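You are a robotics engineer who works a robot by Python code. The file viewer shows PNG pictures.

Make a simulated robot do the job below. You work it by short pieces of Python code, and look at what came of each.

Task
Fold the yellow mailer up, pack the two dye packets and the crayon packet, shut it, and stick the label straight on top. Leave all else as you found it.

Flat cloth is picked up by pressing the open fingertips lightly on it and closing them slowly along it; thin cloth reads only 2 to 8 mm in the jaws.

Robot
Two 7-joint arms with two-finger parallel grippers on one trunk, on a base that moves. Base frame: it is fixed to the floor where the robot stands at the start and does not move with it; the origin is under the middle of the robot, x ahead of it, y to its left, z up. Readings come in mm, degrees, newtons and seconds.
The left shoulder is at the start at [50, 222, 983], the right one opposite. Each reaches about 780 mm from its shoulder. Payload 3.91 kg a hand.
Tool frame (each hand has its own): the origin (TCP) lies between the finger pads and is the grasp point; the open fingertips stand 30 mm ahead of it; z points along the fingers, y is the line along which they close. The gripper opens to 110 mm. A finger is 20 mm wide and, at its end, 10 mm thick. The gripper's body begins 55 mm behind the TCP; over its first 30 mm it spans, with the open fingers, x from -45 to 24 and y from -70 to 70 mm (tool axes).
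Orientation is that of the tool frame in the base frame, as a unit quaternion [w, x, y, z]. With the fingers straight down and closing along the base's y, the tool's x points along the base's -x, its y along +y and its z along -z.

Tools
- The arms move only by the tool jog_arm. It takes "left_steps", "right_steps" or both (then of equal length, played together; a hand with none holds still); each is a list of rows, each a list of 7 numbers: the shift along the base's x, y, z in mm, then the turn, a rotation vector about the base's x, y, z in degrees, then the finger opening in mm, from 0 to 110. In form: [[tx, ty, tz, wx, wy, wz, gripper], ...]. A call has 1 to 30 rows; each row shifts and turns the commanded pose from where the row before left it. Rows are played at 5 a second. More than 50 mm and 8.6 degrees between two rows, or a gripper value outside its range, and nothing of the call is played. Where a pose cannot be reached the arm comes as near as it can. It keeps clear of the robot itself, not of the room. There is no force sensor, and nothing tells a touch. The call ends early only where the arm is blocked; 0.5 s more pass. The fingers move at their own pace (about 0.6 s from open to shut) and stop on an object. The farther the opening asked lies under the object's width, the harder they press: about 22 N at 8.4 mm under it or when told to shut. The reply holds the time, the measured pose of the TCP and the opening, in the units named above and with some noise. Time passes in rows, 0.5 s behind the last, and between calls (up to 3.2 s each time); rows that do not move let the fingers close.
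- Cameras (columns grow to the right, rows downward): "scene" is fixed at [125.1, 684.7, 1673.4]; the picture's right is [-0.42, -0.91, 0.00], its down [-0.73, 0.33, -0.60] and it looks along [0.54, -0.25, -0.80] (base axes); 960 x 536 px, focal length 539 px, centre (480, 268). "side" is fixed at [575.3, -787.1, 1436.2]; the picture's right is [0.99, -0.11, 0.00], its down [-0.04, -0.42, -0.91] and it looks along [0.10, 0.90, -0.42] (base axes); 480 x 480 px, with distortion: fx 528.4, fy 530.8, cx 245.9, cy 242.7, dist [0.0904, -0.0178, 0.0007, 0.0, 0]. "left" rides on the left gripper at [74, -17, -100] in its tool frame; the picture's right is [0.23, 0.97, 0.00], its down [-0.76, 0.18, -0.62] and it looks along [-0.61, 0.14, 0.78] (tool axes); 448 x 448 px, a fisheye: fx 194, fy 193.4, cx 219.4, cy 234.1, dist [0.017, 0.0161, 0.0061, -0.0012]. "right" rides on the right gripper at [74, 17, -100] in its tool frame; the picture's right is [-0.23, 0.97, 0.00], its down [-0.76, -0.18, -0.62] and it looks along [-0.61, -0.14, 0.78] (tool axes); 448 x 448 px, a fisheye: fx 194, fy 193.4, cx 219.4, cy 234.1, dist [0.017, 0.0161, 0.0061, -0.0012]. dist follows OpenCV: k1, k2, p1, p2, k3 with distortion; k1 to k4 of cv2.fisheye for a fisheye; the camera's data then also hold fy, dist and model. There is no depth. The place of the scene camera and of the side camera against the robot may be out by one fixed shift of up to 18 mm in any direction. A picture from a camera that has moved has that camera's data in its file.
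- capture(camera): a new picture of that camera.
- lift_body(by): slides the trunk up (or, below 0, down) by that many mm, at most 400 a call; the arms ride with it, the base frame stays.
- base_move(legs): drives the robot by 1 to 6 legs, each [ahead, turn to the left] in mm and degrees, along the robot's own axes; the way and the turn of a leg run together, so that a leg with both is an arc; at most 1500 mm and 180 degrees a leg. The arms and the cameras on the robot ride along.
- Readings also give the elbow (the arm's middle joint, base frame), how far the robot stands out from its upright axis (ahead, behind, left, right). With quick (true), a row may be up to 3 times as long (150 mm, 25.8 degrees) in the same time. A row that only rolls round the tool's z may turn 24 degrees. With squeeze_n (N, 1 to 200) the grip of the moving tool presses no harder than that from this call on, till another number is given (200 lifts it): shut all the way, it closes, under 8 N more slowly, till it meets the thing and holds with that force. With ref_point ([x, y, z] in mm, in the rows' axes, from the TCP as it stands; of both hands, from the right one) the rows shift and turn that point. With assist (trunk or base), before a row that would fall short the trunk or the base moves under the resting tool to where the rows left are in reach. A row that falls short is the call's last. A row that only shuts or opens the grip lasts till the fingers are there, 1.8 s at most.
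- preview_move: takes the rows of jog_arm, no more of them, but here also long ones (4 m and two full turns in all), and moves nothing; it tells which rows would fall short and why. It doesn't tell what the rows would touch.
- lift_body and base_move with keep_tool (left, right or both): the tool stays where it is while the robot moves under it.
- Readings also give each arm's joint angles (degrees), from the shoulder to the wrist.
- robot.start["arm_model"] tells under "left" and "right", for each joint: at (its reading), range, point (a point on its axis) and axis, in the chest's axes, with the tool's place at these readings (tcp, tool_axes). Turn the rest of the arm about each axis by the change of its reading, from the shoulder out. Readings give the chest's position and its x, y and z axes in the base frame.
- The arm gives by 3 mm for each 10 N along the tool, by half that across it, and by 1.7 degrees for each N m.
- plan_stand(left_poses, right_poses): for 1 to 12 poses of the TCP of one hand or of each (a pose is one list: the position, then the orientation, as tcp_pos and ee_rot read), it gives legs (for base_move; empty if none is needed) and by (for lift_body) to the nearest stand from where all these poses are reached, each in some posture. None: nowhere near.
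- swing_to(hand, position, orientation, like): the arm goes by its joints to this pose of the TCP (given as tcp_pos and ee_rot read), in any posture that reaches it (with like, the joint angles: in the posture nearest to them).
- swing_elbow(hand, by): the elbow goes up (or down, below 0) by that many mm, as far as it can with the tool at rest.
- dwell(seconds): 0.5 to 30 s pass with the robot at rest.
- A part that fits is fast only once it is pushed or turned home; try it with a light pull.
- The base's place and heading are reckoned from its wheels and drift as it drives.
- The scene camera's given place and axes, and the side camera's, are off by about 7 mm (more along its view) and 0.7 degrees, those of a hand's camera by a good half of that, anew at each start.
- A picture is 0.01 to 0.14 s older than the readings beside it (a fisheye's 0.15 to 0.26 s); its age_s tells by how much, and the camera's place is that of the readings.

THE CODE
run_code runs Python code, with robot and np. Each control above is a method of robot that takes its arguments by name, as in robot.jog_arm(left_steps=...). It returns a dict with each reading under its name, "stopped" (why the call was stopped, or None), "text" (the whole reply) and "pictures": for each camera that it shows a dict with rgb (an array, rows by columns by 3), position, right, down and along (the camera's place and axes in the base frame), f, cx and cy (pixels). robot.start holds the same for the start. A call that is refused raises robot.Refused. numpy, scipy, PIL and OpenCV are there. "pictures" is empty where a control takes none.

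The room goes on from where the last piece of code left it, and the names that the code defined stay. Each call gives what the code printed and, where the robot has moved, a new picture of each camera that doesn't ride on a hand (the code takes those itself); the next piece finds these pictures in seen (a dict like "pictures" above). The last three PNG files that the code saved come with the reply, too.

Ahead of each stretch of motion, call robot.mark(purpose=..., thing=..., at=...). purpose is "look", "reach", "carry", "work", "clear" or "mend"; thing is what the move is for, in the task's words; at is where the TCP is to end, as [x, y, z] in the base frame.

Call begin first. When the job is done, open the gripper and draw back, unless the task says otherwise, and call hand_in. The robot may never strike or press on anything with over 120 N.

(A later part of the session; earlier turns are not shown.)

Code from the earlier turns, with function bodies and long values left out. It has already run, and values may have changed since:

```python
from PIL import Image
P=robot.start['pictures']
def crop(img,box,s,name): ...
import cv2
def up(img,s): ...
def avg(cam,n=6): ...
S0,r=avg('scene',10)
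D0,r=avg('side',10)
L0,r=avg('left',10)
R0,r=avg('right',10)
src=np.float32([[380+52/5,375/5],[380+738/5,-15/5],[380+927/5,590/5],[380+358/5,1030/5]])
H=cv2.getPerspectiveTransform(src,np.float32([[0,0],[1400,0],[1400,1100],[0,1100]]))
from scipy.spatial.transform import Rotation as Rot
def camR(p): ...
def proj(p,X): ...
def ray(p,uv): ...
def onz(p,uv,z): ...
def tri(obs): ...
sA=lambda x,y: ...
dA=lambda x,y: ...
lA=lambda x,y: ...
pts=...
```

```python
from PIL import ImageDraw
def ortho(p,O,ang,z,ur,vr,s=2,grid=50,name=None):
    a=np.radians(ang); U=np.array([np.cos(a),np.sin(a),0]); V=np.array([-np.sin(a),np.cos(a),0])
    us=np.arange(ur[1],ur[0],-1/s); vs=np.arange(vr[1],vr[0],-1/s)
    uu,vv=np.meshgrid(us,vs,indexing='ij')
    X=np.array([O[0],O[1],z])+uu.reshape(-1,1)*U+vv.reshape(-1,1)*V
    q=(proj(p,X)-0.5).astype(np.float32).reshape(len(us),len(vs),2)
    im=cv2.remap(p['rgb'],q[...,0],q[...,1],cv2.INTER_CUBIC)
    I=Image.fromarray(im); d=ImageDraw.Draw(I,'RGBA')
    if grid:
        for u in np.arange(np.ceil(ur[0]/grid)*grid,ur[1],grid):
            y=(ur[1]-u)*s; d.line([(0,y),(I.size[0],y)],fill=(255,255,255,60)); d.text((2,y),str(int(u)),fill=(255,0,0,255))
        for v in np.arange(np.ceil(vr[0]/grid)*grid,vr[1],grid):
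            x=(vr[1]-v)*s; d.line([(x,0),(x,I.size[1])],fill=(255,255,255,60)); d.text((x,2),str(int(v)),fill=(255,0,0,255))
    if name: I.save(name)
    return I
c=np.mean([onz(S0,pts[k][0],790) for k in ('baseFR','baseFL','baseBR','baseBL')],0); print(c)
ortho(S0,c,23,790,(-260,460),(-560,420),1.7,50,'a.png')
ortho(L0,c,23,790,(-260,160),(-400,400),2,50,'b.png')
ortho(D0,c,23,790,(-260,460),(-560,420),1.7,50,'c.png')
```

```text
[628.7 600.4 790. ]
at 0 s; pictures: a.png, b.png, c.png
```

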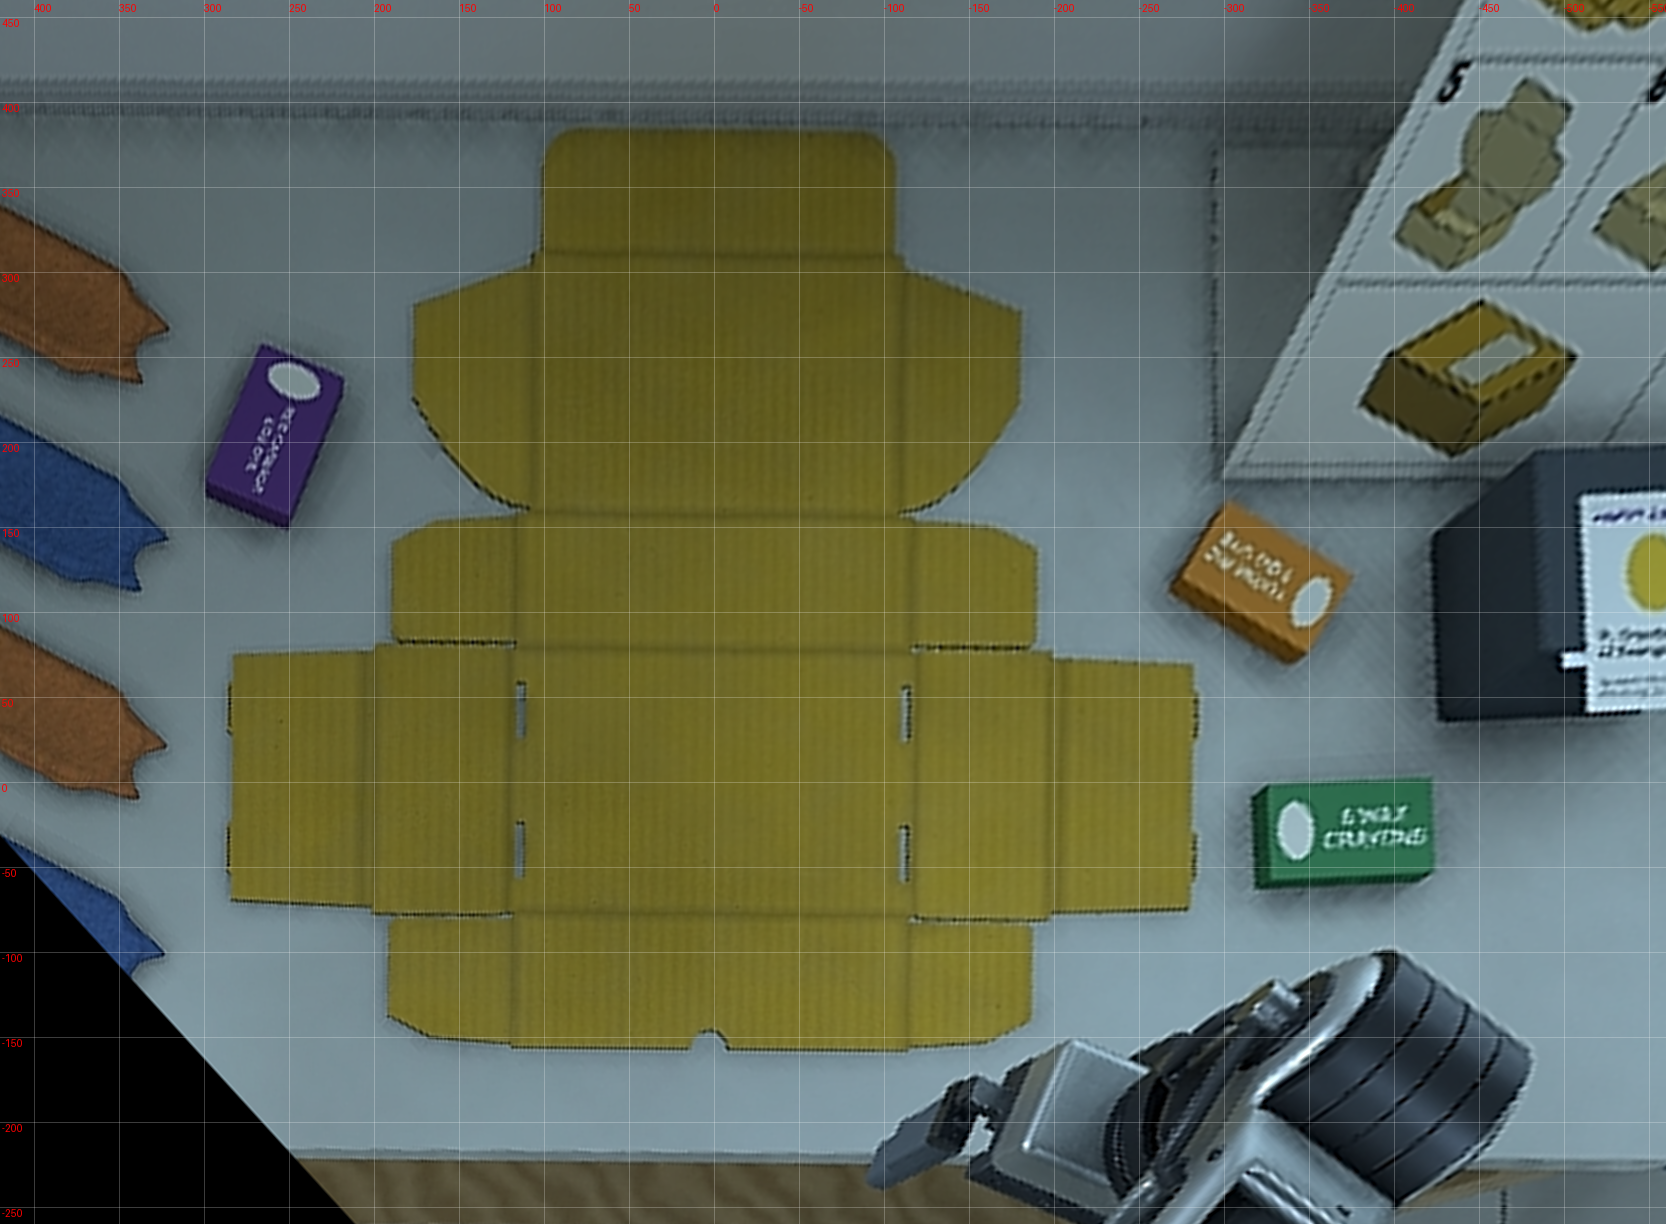

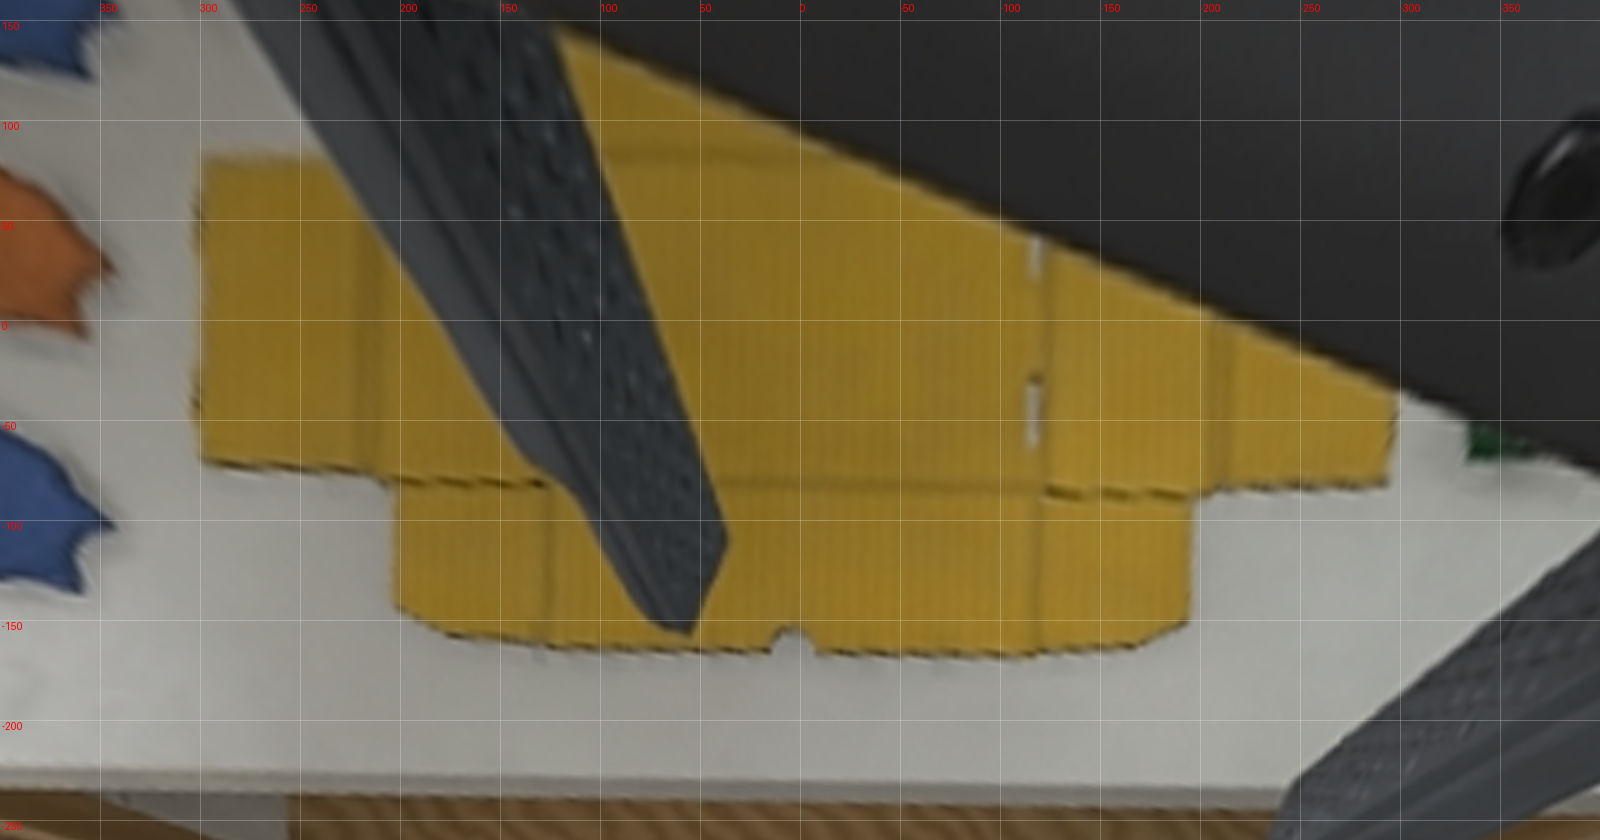

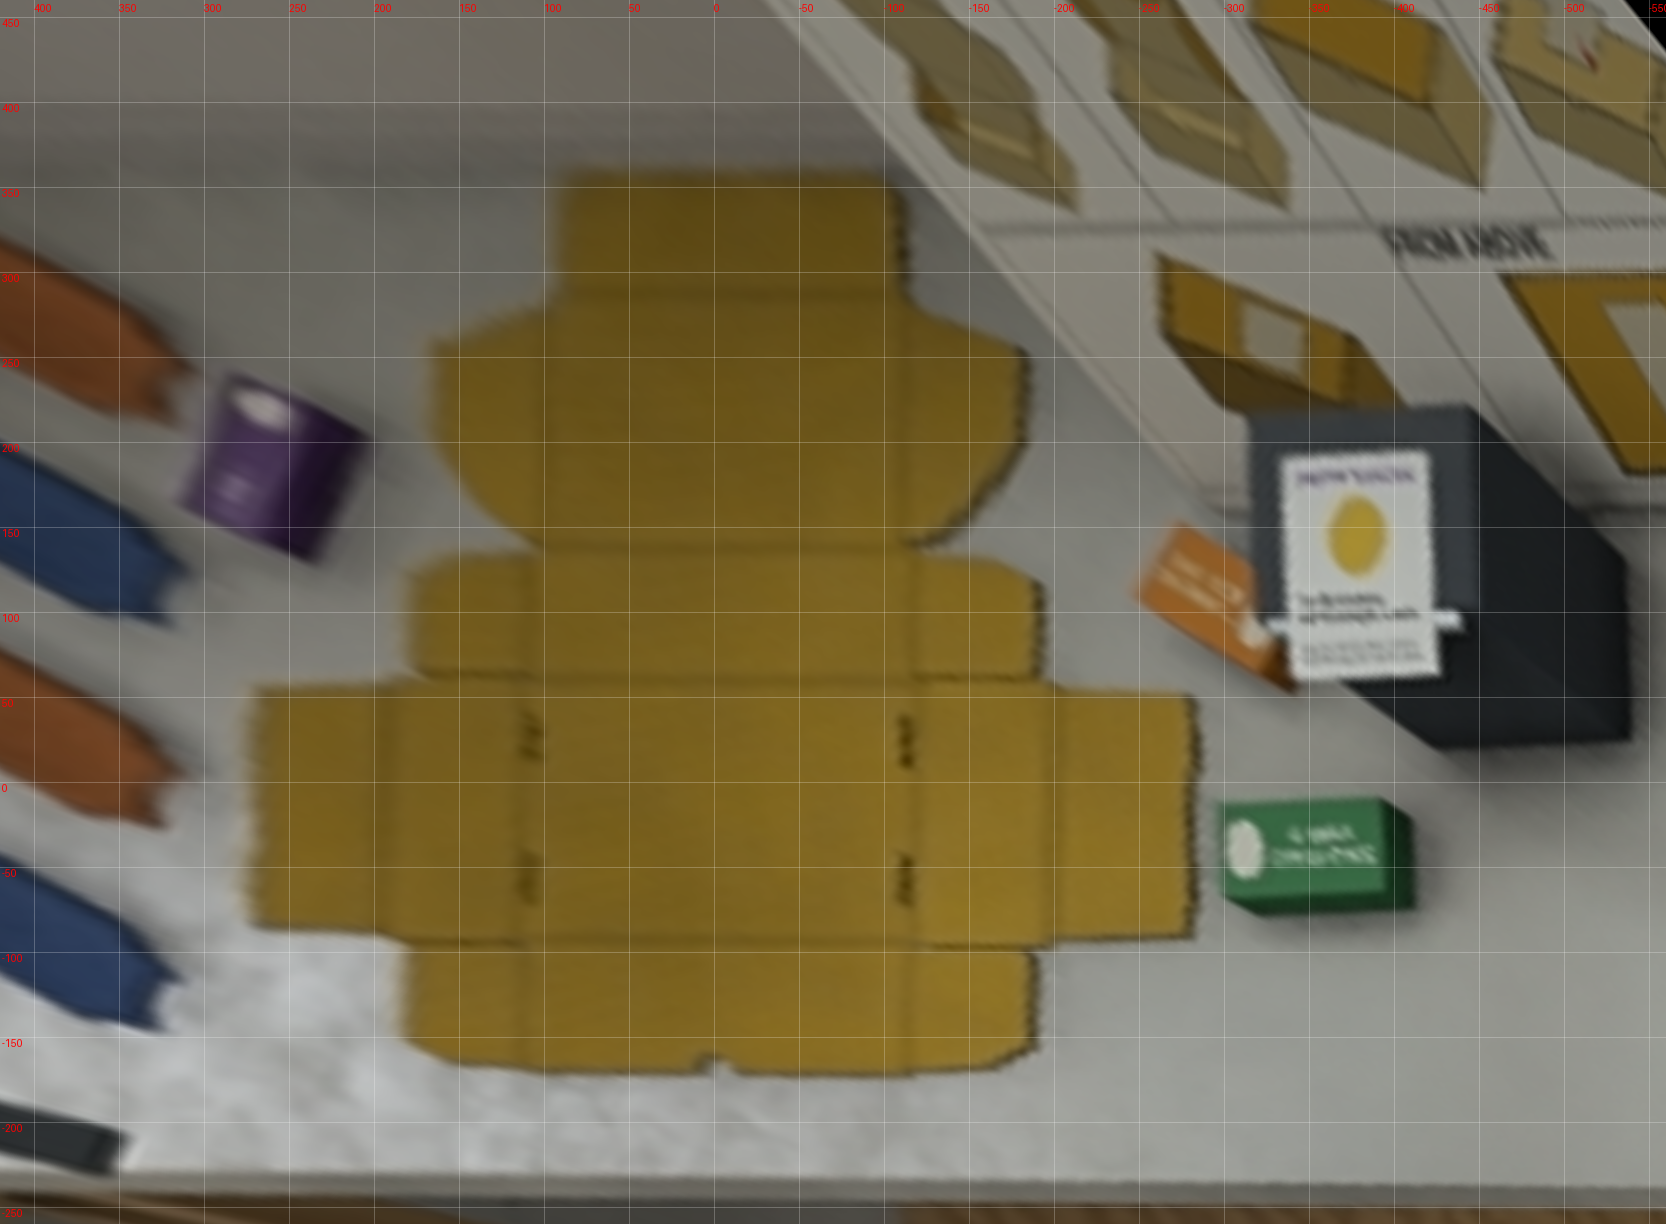

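```python
def gcrop(img,box,s,name=None,step=10,gain=1.0):
    a=np.clip(img.astype(float)*gain,0,255).astype(np.uint8)
    I=Image.fromarray(a).crop(box).resize((int((box[2]-box[0])*s),int((box[3]-box[1])*s)),Image.BICUBIC)
    d=ImageDraw.Draw(I,'RGBA')
    if step:
        for x in range(int(np.ceil(box[0]/step)*step),box[2],step):
            d.line([((x-box[0])*s,0),((x-box[0])*s,8)],fill=(255,0,0,255)); d.text(((x-box[0])*s+2,8),str(x),fill=(255,60,60,255))
        for y in range(int(np.ceil(box[1]/step)*step),box[3],step):
            d.line([(0,(y-box[1])*s),(8,(y-box[1])*s)],fill=(255,0,0,255)); d.text((10,(y-box[1])*s-5),str(y),fill=(255,60,60,255))
    if name: I.save(name)
    return I
def hcat(Is,name):
    W=sum(i.size[0] for i in Is); Hh=max(i.size[1] for i in Is); O=Image.new('RGB',(W,Hh)); x=0
    for i in Is: O.paste(i,(x,0)); x+=i.size[0]
    O.save(name)
hcat([gcrop(S0['rgb'],(510,230,660,410),5,gain=1.5),gcrop(S0['rgb'],(750,130,960,310),4.5,gain=1.5)],'a.png')
hcat([gcrop(L0['rgb'],(40,160,200,290),5.5,gain=1.6),gcrop(L0['rgb'],(250,190,390,310),5.5,gain=1.6)],'b.png')
hcat([gcrop(D0['rgb'],(0,80,170,320),5,gain=1.5),gcrop(S0['rgb'],(720,380,960,536),3.5,gain=1.5)],'c.png')
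print('knee R',tri([(L0,(88,55)),(R0,(165,90))]))
print('knee L',tri([(L0,(145,55)),(R0,(232,73)),(S0,(768,472))]))
print('shelf corner',tri([(L0,(122,171)),(R0,(242,189))]))
print('shelf corner L',tri([(L0,(374,145)),(D0,(107,294))]))
print('leg foot',tri([(L0,(148,150)),(R0,(231,163))]))
print('table corner',tri([(L0,(42,222)),(R0,(224,258)),(S0,(671,231)),(D0,(233,390))]))
```

```text
knee R (array([ 166.9, -122.2,  392.5]), [0.3, 0.3])
knee L (array([189.8, 115.7, 600.2]), [69.7, 14.4, 60.5])
shelf corner (array([617. ,  67.4, 424. ]), [2.0, 2.0])
shelf corner L (array([ 223. , 1091.8,  370.3]), [2.2, 2.2])
leg foot (array([639.5,  40.4,   0.4]), [3.1, 3.1])
table corner (array([633.9, -19.1, 788.7]), [14.5, 4.5, 16.4, 1.6])
at 0 s; pictures: a.png, b.png, c.png
```

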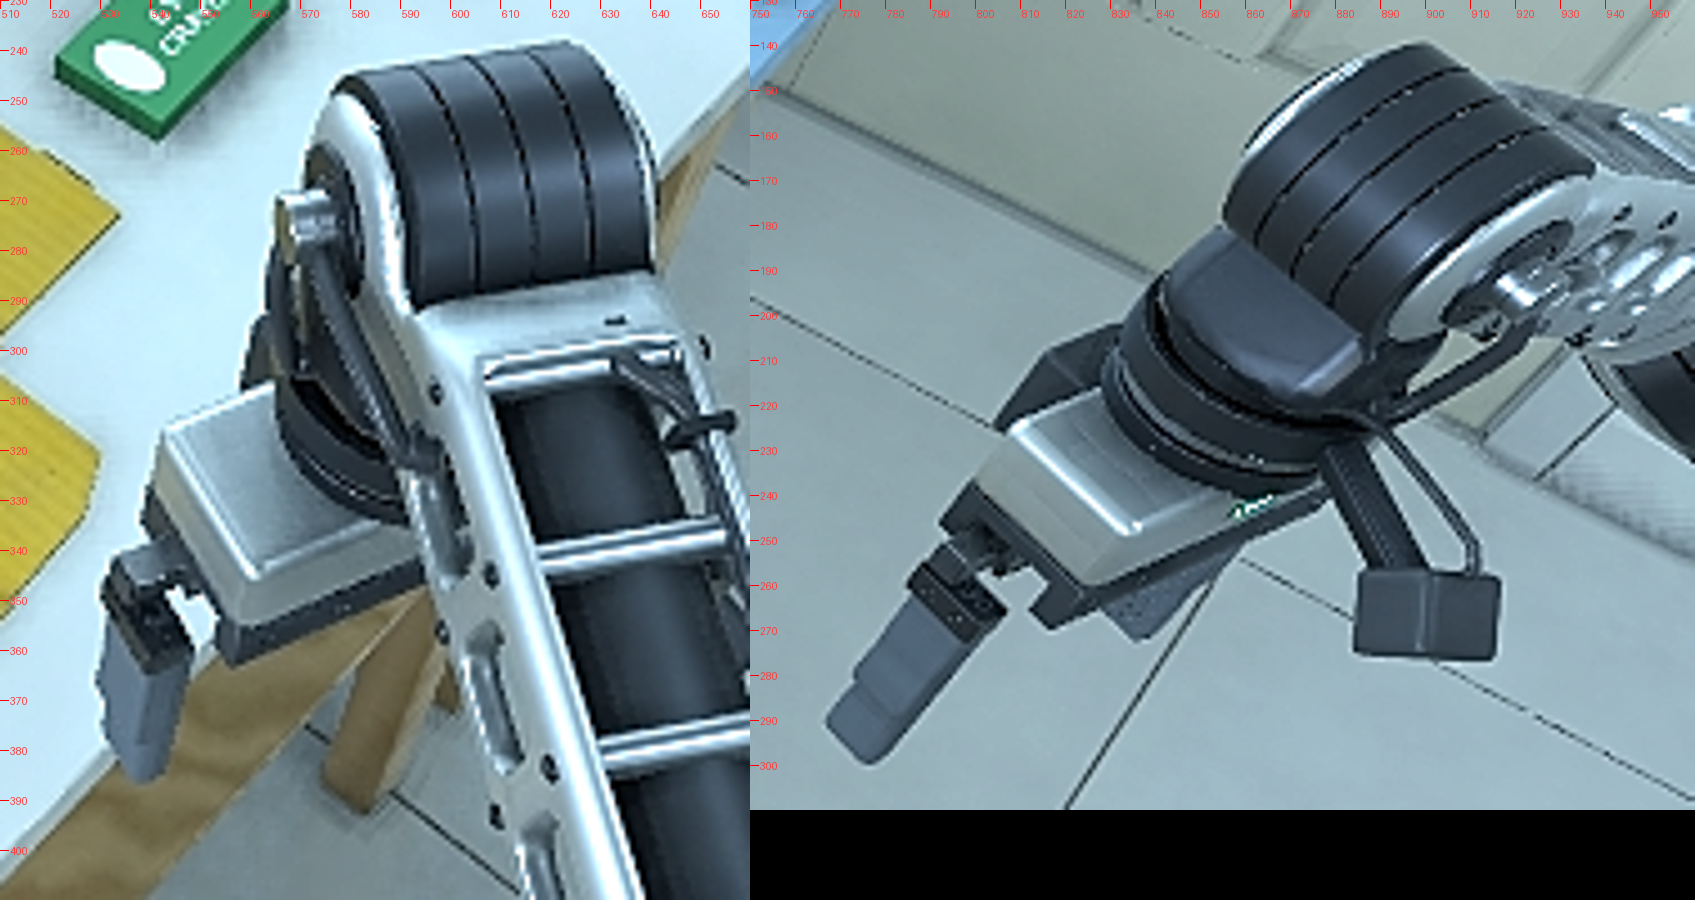

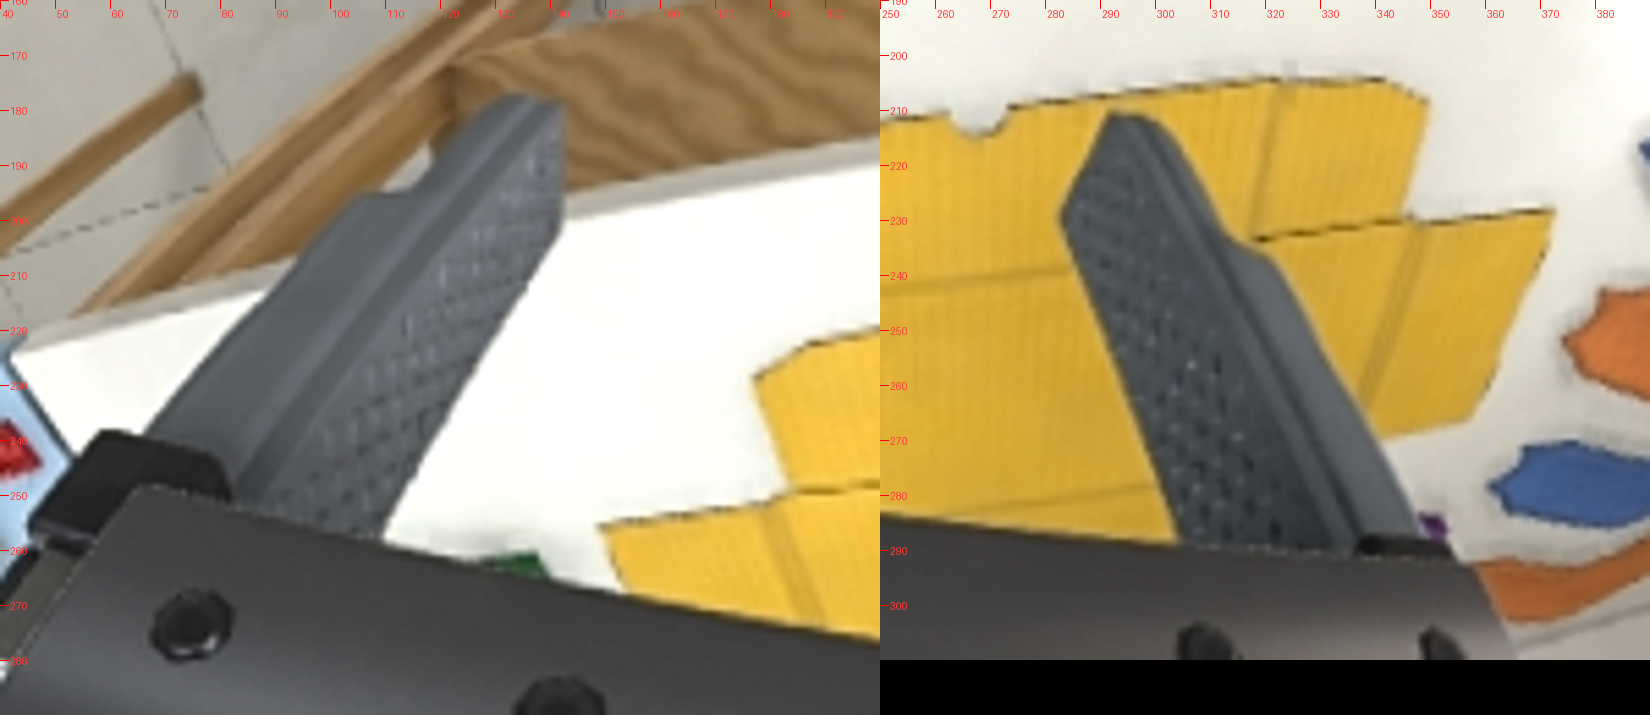

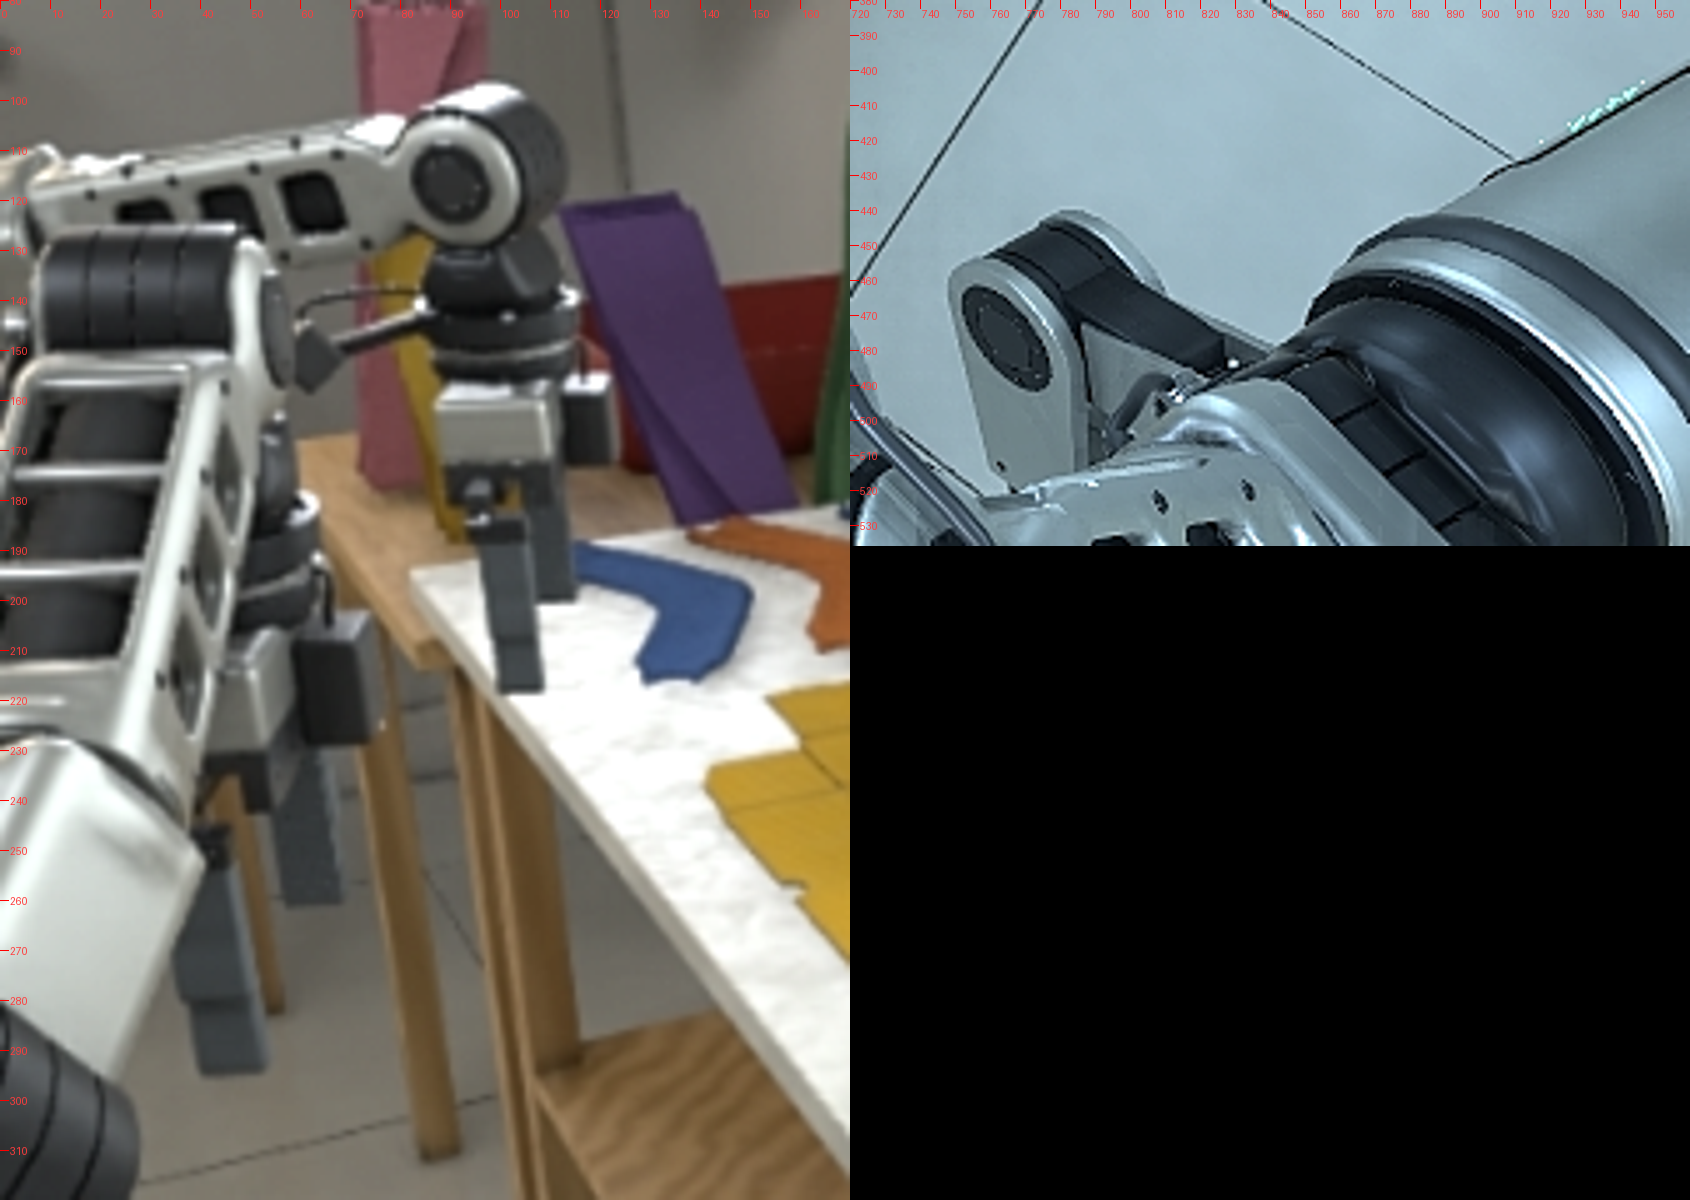

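```python
AM=robot.start['arm_model']
def fk(side,q,full=False):
    m=AM[side]; R=np.eye(3); t=np.zeros(3); Ps=[];As=[]
    for i in range(7):
        a=np.array(m['axis'][i]); a=a/np.linalg.norm(a); p=np.array(m['point'][i])
        Ps.append(R@p+t); As.append(R@a)
        Ri=Rot.from_rotvec(a*np.radians(q[i]-m['at'][i])).as_matrix()
        t=R@(p-Ri@p)+t; R=R@Ri
    X=R@np.array(m['tcp'])+t; T=R@np.array(m['tool_axes']).T
    return (X,T,np.array(Ps),np.array(As)) if full else (X,T)
for s in ('left','right'):
    X,T,Ps,As=fk(s,[0]*7,True); print(s,X,'\n',T.round(2).tolist(),'\n',Ps,'\n',As.round(2).tolist())
hcat([gcrop(L0['rgb'],(50,0,260,100),4,gain=1.8),gcrop(R0['rgb'],(90,0,290,120),4,gain=1.8)],'a.png')
print(onz(L0,(192,38),40),onz(L0,(192,38),0))
help(robot.jog_arm)
print([a for a in dir(robot) if not a.startswith('_')])
```

```text
left [  50.   222.1 -775.6] 
 [[-1.0, -0.0, -0.0], [-0.0, 1.0, 0.0], [0.0, 0.0, -1.0]] 
 [[  50.   157.8    0. ]
 [  50.   222.2    0. ]
 [  49.9  222.2  -89.3]
 [  70.   222.1 -297.6]
 [  50.   222.1 -389.8]
 [  50.   222.2 -585.6]
 [  50.   222.2 -640.6]] 
 [[0.0, -1.0, 0.0], [1.0, 0.0, -0.0], [-0.0, 0.0, 1.0], [0.0, -1.0, -0.0], [0.0, -0.0, 1.0], [0.0, -1.0, 0.0], [0.0, -0.0, 1.0]]
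right [  49.8 -222.3 -775.6] 
 [[-1.0, 0.0, -0.0], [0.0, 1.0, -0.0], [0.0, -0.0, -1.0]] 
 [[  50.  -157.8    0. ]
 [  50.  -222.2    0. ]
 [  50.  -222.2  -89.3]
 [  69.9 -222.3 -297.6]
 [  49.9 -222.3 -389.7]
 [  49.9 -222.3 -585.6]
 [  49.8 -222.3 -640.6]] 
 [[0.0, -1.0, 0.0], [-1.0, 0.0, 0.0], [-0.0, 0.0, -1.0], [0.0, -1.0, 0.0], [-0.0, 0.0, -1.0], [0.0, -1.0, 0.0], [-0.0, -0.0, -1.0]]
[ -8.8 188.4  40. ] [-20.2 180.7   0. ]
Help on function call in module __main__:

call(**given)

['Refused', 'start']
at 0 s; pictures: a.png
```

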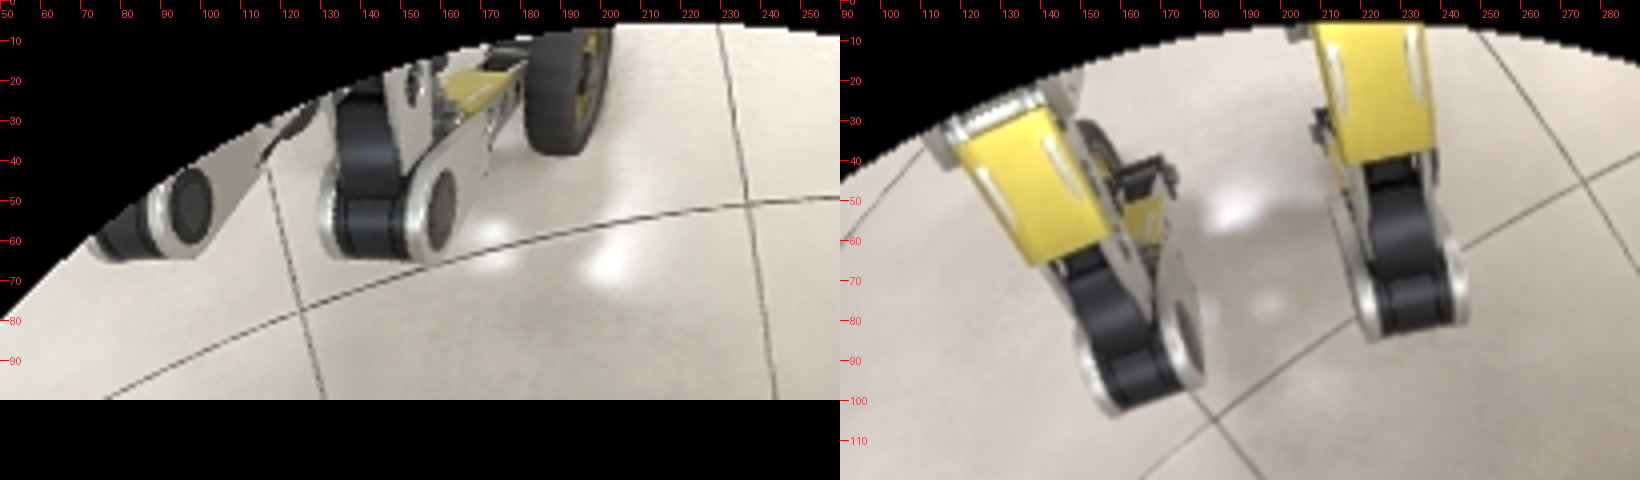

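```python
def qR(q): return Rot.from_quat([q[1],q[2],q[3],q[0]]).as_matrix()
def Rq(R):
    q=Rot.from_matrix(R).as_quat(); return [float(q[3]),float(q[0]),float(q[1]),float(q[2])]
BE=[(0,1),(0,2),(0,4),(1,3),(1,5),(2,3),(2,6),(3,7),(4,5),(4,6),(5,7),(6,7)]
def boxpts(lo,hi): return np.array([[x,y,z] for x in (lo[0],hi[0]) for y in (lo[1],hi[1]) for z in (lo[2],hi[2])],float)
def hand_boxes(g,side):
    h=g/2; cy=-17 if side=='left' else 17
    return [((-10,h,10),(10,h+10,30)),((-10,-h-10,10),(10,-h,30)),((-10,h,-40),(10,h+15,10)),((-10,-h-15,-40),(10,-h,10)),
            ((-45,-70,-85),(24,70,-55)),((58,cy-16,-125),(100,cy+16,-88))]
def hand_segs(pos,R,g,side,n=6):
    S=[]
    for lo,hi in hand_boxes(g,side)[:n]:
        B=boxpts(lo,hi)@R.T+np.array(pos); S+=[(B[i],B[j]) for i,j in BE]
    return S
def overlay(p,segs,box,s,gain=1.3,col=(255,0,0,200),I=None,step=10):
    if I is None: I=gcrop(p['rgb'],box,s,gain=gain,step=step)
    d=ImageDraw.Draw(I,'RGBA')
    for a,b in segs:
        X=np.linspace(a,b,8 if p.get('model') else 2); q=(proj(p,X)-np.array(box[:2]))*s
        d.line([tuple(x) for x in q],fill=col,width=1)
    return I
st=robot.start
sg=hand_segs(st['left_tcp_pos'],qR(st['left_ee_rot']),110,'left')+hand_segs(st['right_tcp_pos'],qR(st['right_ee_rot']),110,'right')
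hcat([overlay(S0,sg,(510,290,630,410),7),overlay(S0,sg,(750,190,930,310),5.5)],'a.png')
hcat([overlay(D0,sg,(20,120,140,310),6)],'b.png')
sgl=hand_segs(st['left_tcp_pos'],qR(st['left_ee_rot']),110,'left',4); sgr=hand_segs(st['right_tcp_pos'],qR(st['right_ee_rot']),110,'right',4)
hcat([overlay(L0,sgl,(90,165,160,235),6),overlay(L0,sgl,(270,195,340,265),6),overlay(R0,sgr,(110,195,180,265),6),overlay(R0,sgr,(275,165,345,235),6)],'c.png')
```

```text
at 0 s; pictures: a.png, b.png, c.png
```

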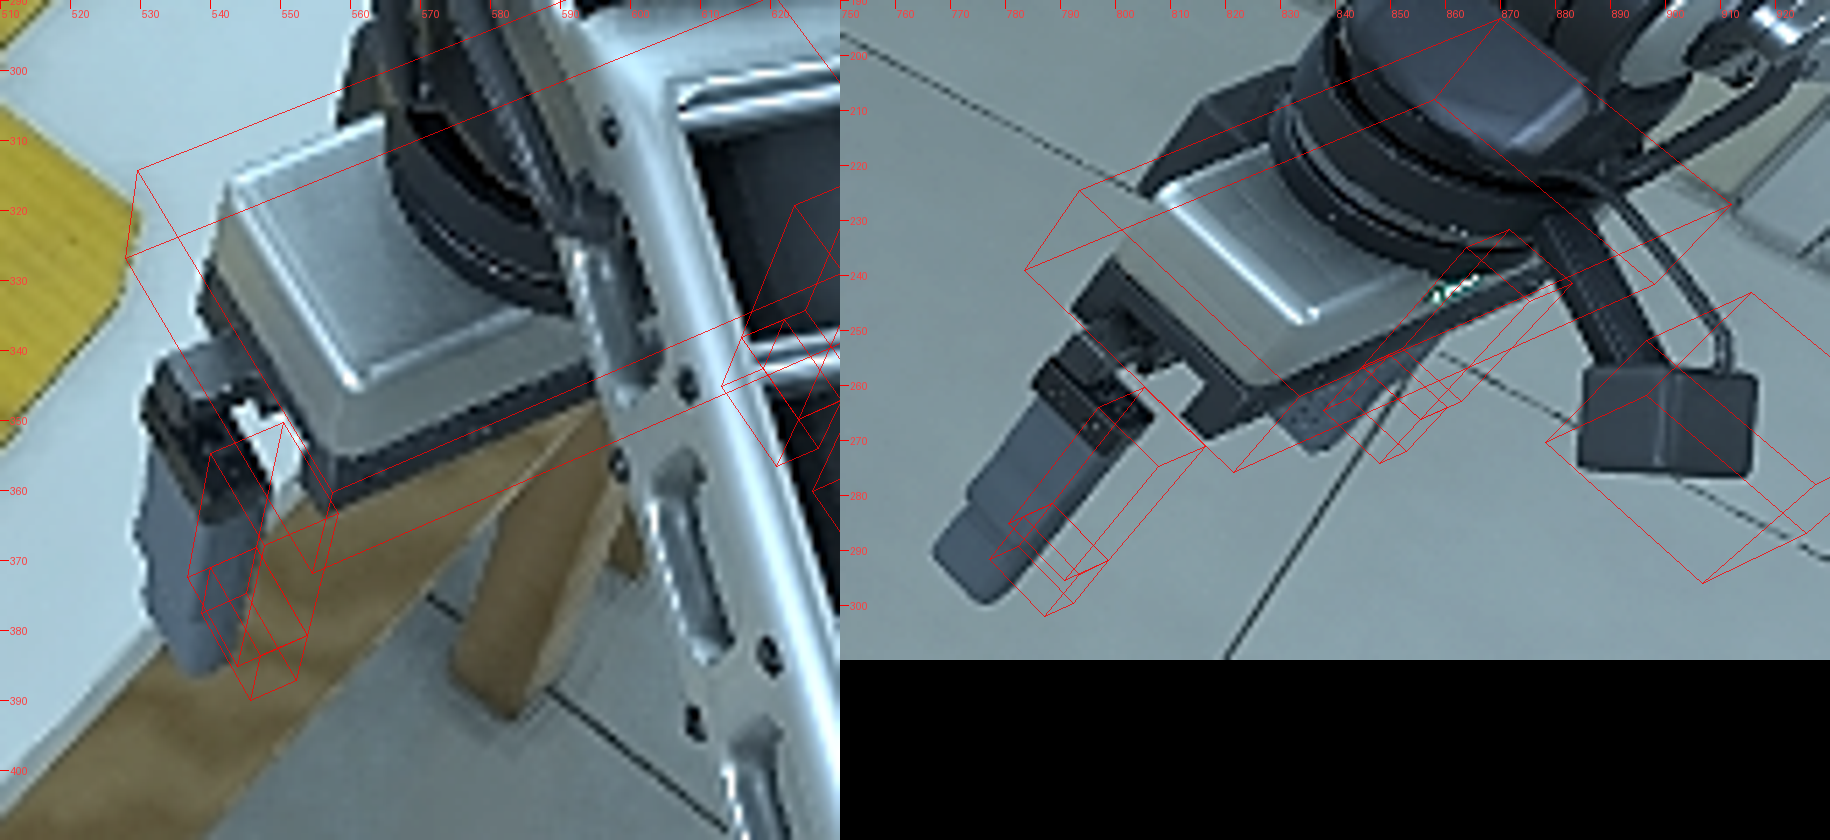

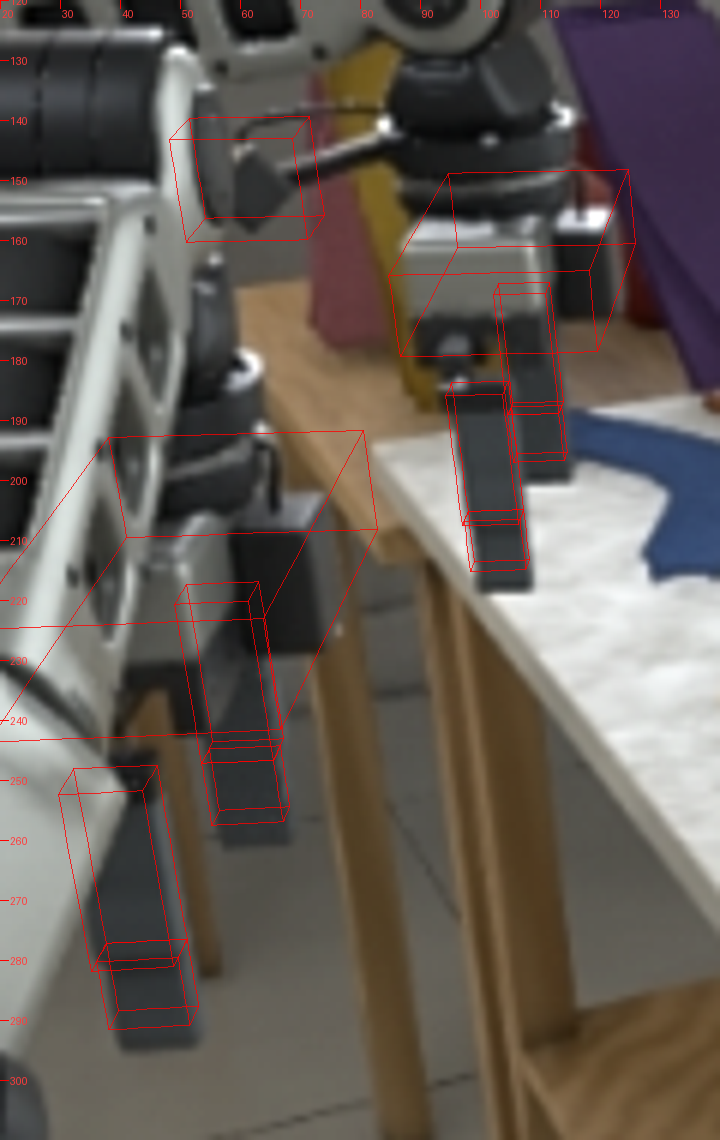

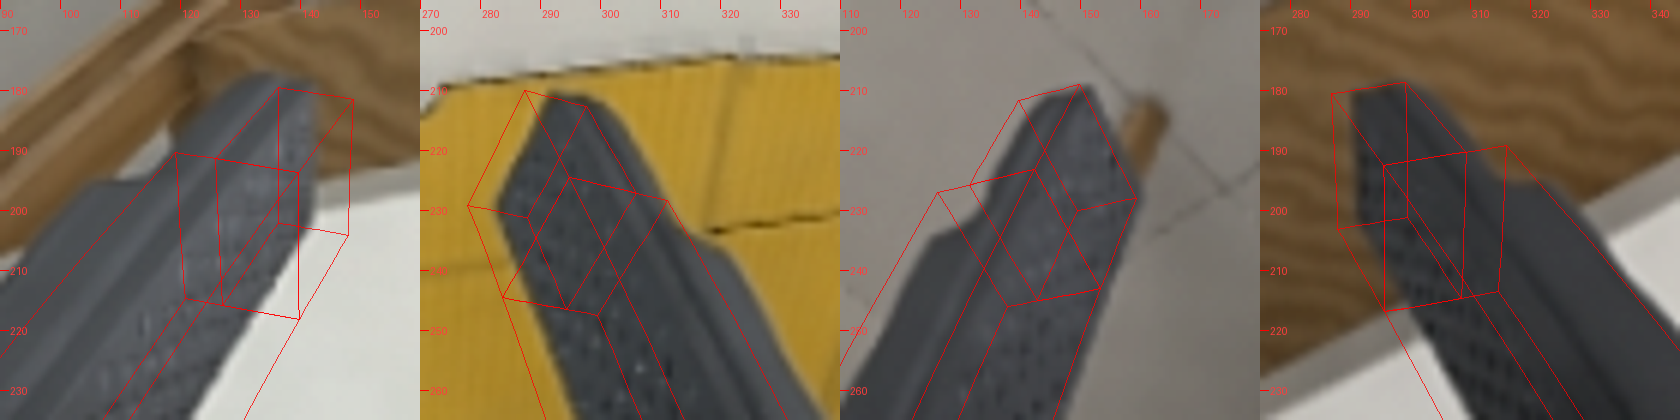

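```python
from scipy.optimize import fsolve
tx,ty,th=147,400,22.7
def endp(legs):
    x=y=h=0
    for d,t in legs:
        t=np.radians(t)
        c=d if abs(t)<1e-6 else 2*d/t*np.sin(t/2)
        x+=c*np.cos(h+t/2); y+=c*np.sin(h+t/2); h+=t
    return x,y,np.degrees(h)
f=lambda p:np.array(endp([[0,p[0]],[p[1],0],[160,th-p[0]]])[:2])-[tx,ty]
p=fsolve(f,[80,280]); legs=[[0,float(p[0])],[float(p[1]),0],[160,float(th-p[0])]]; print(legs,endp(legs))
robot.mark(purpose='reach',thing='yellow mailer',at=[480,560,1170])
r=robot.lift_body(by=150); print(r['text'])
r=robot.base_move(legs=legs); print(r['text'])
ST=r
```

```text
[[0, 79.72007107102169], [284.9455132496821, 0], [160, -57.02007107102169]] (np.float64(147.00000000006978), np.float64(400.0000000000002), np.float64(22.7))
t: 2.4
left_tcp_pos: [374.0, 412.7, 1173.6]
left_ee_rot: [-0.001, 0.0, 1.0, 0.0]
left_gripper_width: 110.1
left_joint angles: [-9.9, 123.9, 24.8, 90.3, 124.0, -100.6, 14.1]
left_elbow: [98.9, 465.7, 1298.0]
right_tcp_pos: [340.1, 35.1, 1197.6]
right_ee_rot: [0.0, 0.0, 1.0, 0.001]
right_gripper_width: 110.1
right_joint angles: [113.2, 3.5, -66.8, 83.5, -67.4, 115.1, -90.0]
right_elbow: [318.5, -221.8, 1255.9]
trunk travel left (down, up): [-375.0, 107.0]
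robot x, y, heading: [0.6, 0.3, -0.0]
stands out: [419.0, 293.0, 533.0, 293.0]
chest position: [0.0, -0.8, 1132.5]
chest axes: [[1.0, 0.0, -0.0001], [0.0, 1.0, 0.0], [0.0001, 0.0, 1.0]]
t: 10.5
left_tcp_pos: [371.7, 910.9, 1174.5]
left_ee_rot: [0.0, -0.175, 0.984, -0.001]
left_gripper_width: 110.1
left_joint angles: [-9.9, 123.9, 24.8, 90.3, 124.0, -100.6, 14.0]
left_elbow: [92.5, 866.1, 1300.6]
right_tcp_pos: [469.9, 544.1, 1197.5]
right_ee_rot: [0.0, -0.176, 0.984, 0.0]
right_gripper_width: 110.1
right_joint angles: [113.3, 3.5, -66.8, 83.5, -67.4, 115.2, -90.0]
right_elbow: [540.0, 296.4, 1255.6]
trunk travel left (down, up): [-375.0, 108.0]
robot x, y, heading: [161.9, 396.6, 20.1]
stands out: [419.0, 293.0, 533.0, 293.0]
chest position: [163.6, 394.6, 1132.0]
chest axes: [[0.9384, 0.3456, -0.0001], [-0.3456, 0.9384, 0.0], [0.0001, 0.0, 1.0]]
at 10 s; pictures: scene, side
```

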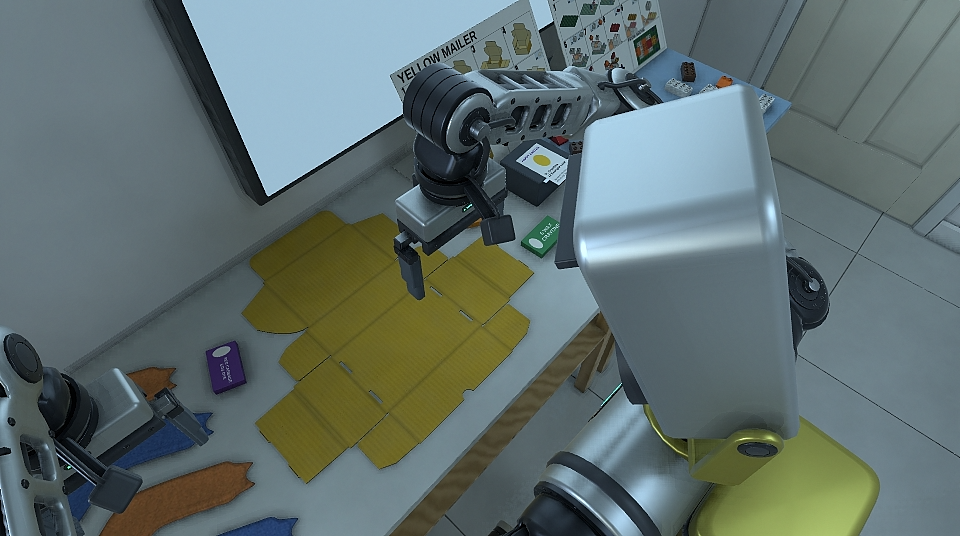

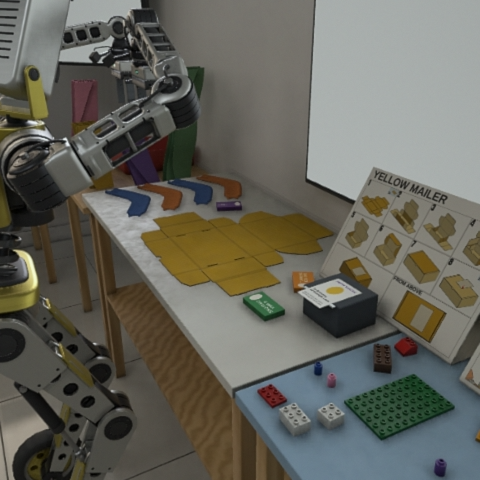

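```python
VIEWS={}
def snap(tag,cams=('scene','side','left','right'),n=4):
    o={}
    for c in cams:
        p,_=avg(c,n); p['cam']=c; o[c]=p
    o['st']={k:v for k,v in ST.items() if k!='pictures'}
    VIEWS[tag]=o; return o
VIEWS['v0']={'scene':dict(S0,cam='scene'),'side':dict(D0,cam='side'),'left':dict(L0,cam='left'),'right':dict(R0,cam='right'),'st':{k:v for k,v in robot.start.items() if k!='pictures'}}
V1=snap('v1',n=8)
hcat([gcrop(V1['left']['rgb'],(0,0,448,330),2.2,step=20),gcrop(V1['right']['rgb'],(0,0,448,330),2.2,step=20)],'a.png')
st=V1['st']
sg=hand_segs(st['left_tcp_pos'],qR(st['left_ee_rot']),110,'left',4)+hand_segs(st['right_tcp_pos'],qR(st['right_ee_rot']),110,'right',4)
hcat([overlay(V1['scene'],sg,(380,220,460,320),9,gain=1.7),overlay(V1['scene'],sg,(140,370,240,470),9,gain=1.7)],'b.png')
print(V1['scene']['position'],V1['left']['position'],V1['right']['position'])
```

```text
[ 125.   684.7 1673.4] [ 307.5  871.  1273.1] [ 394.1  536.3 1297.5]
at 10 s; pictures: a.png, b.png
```

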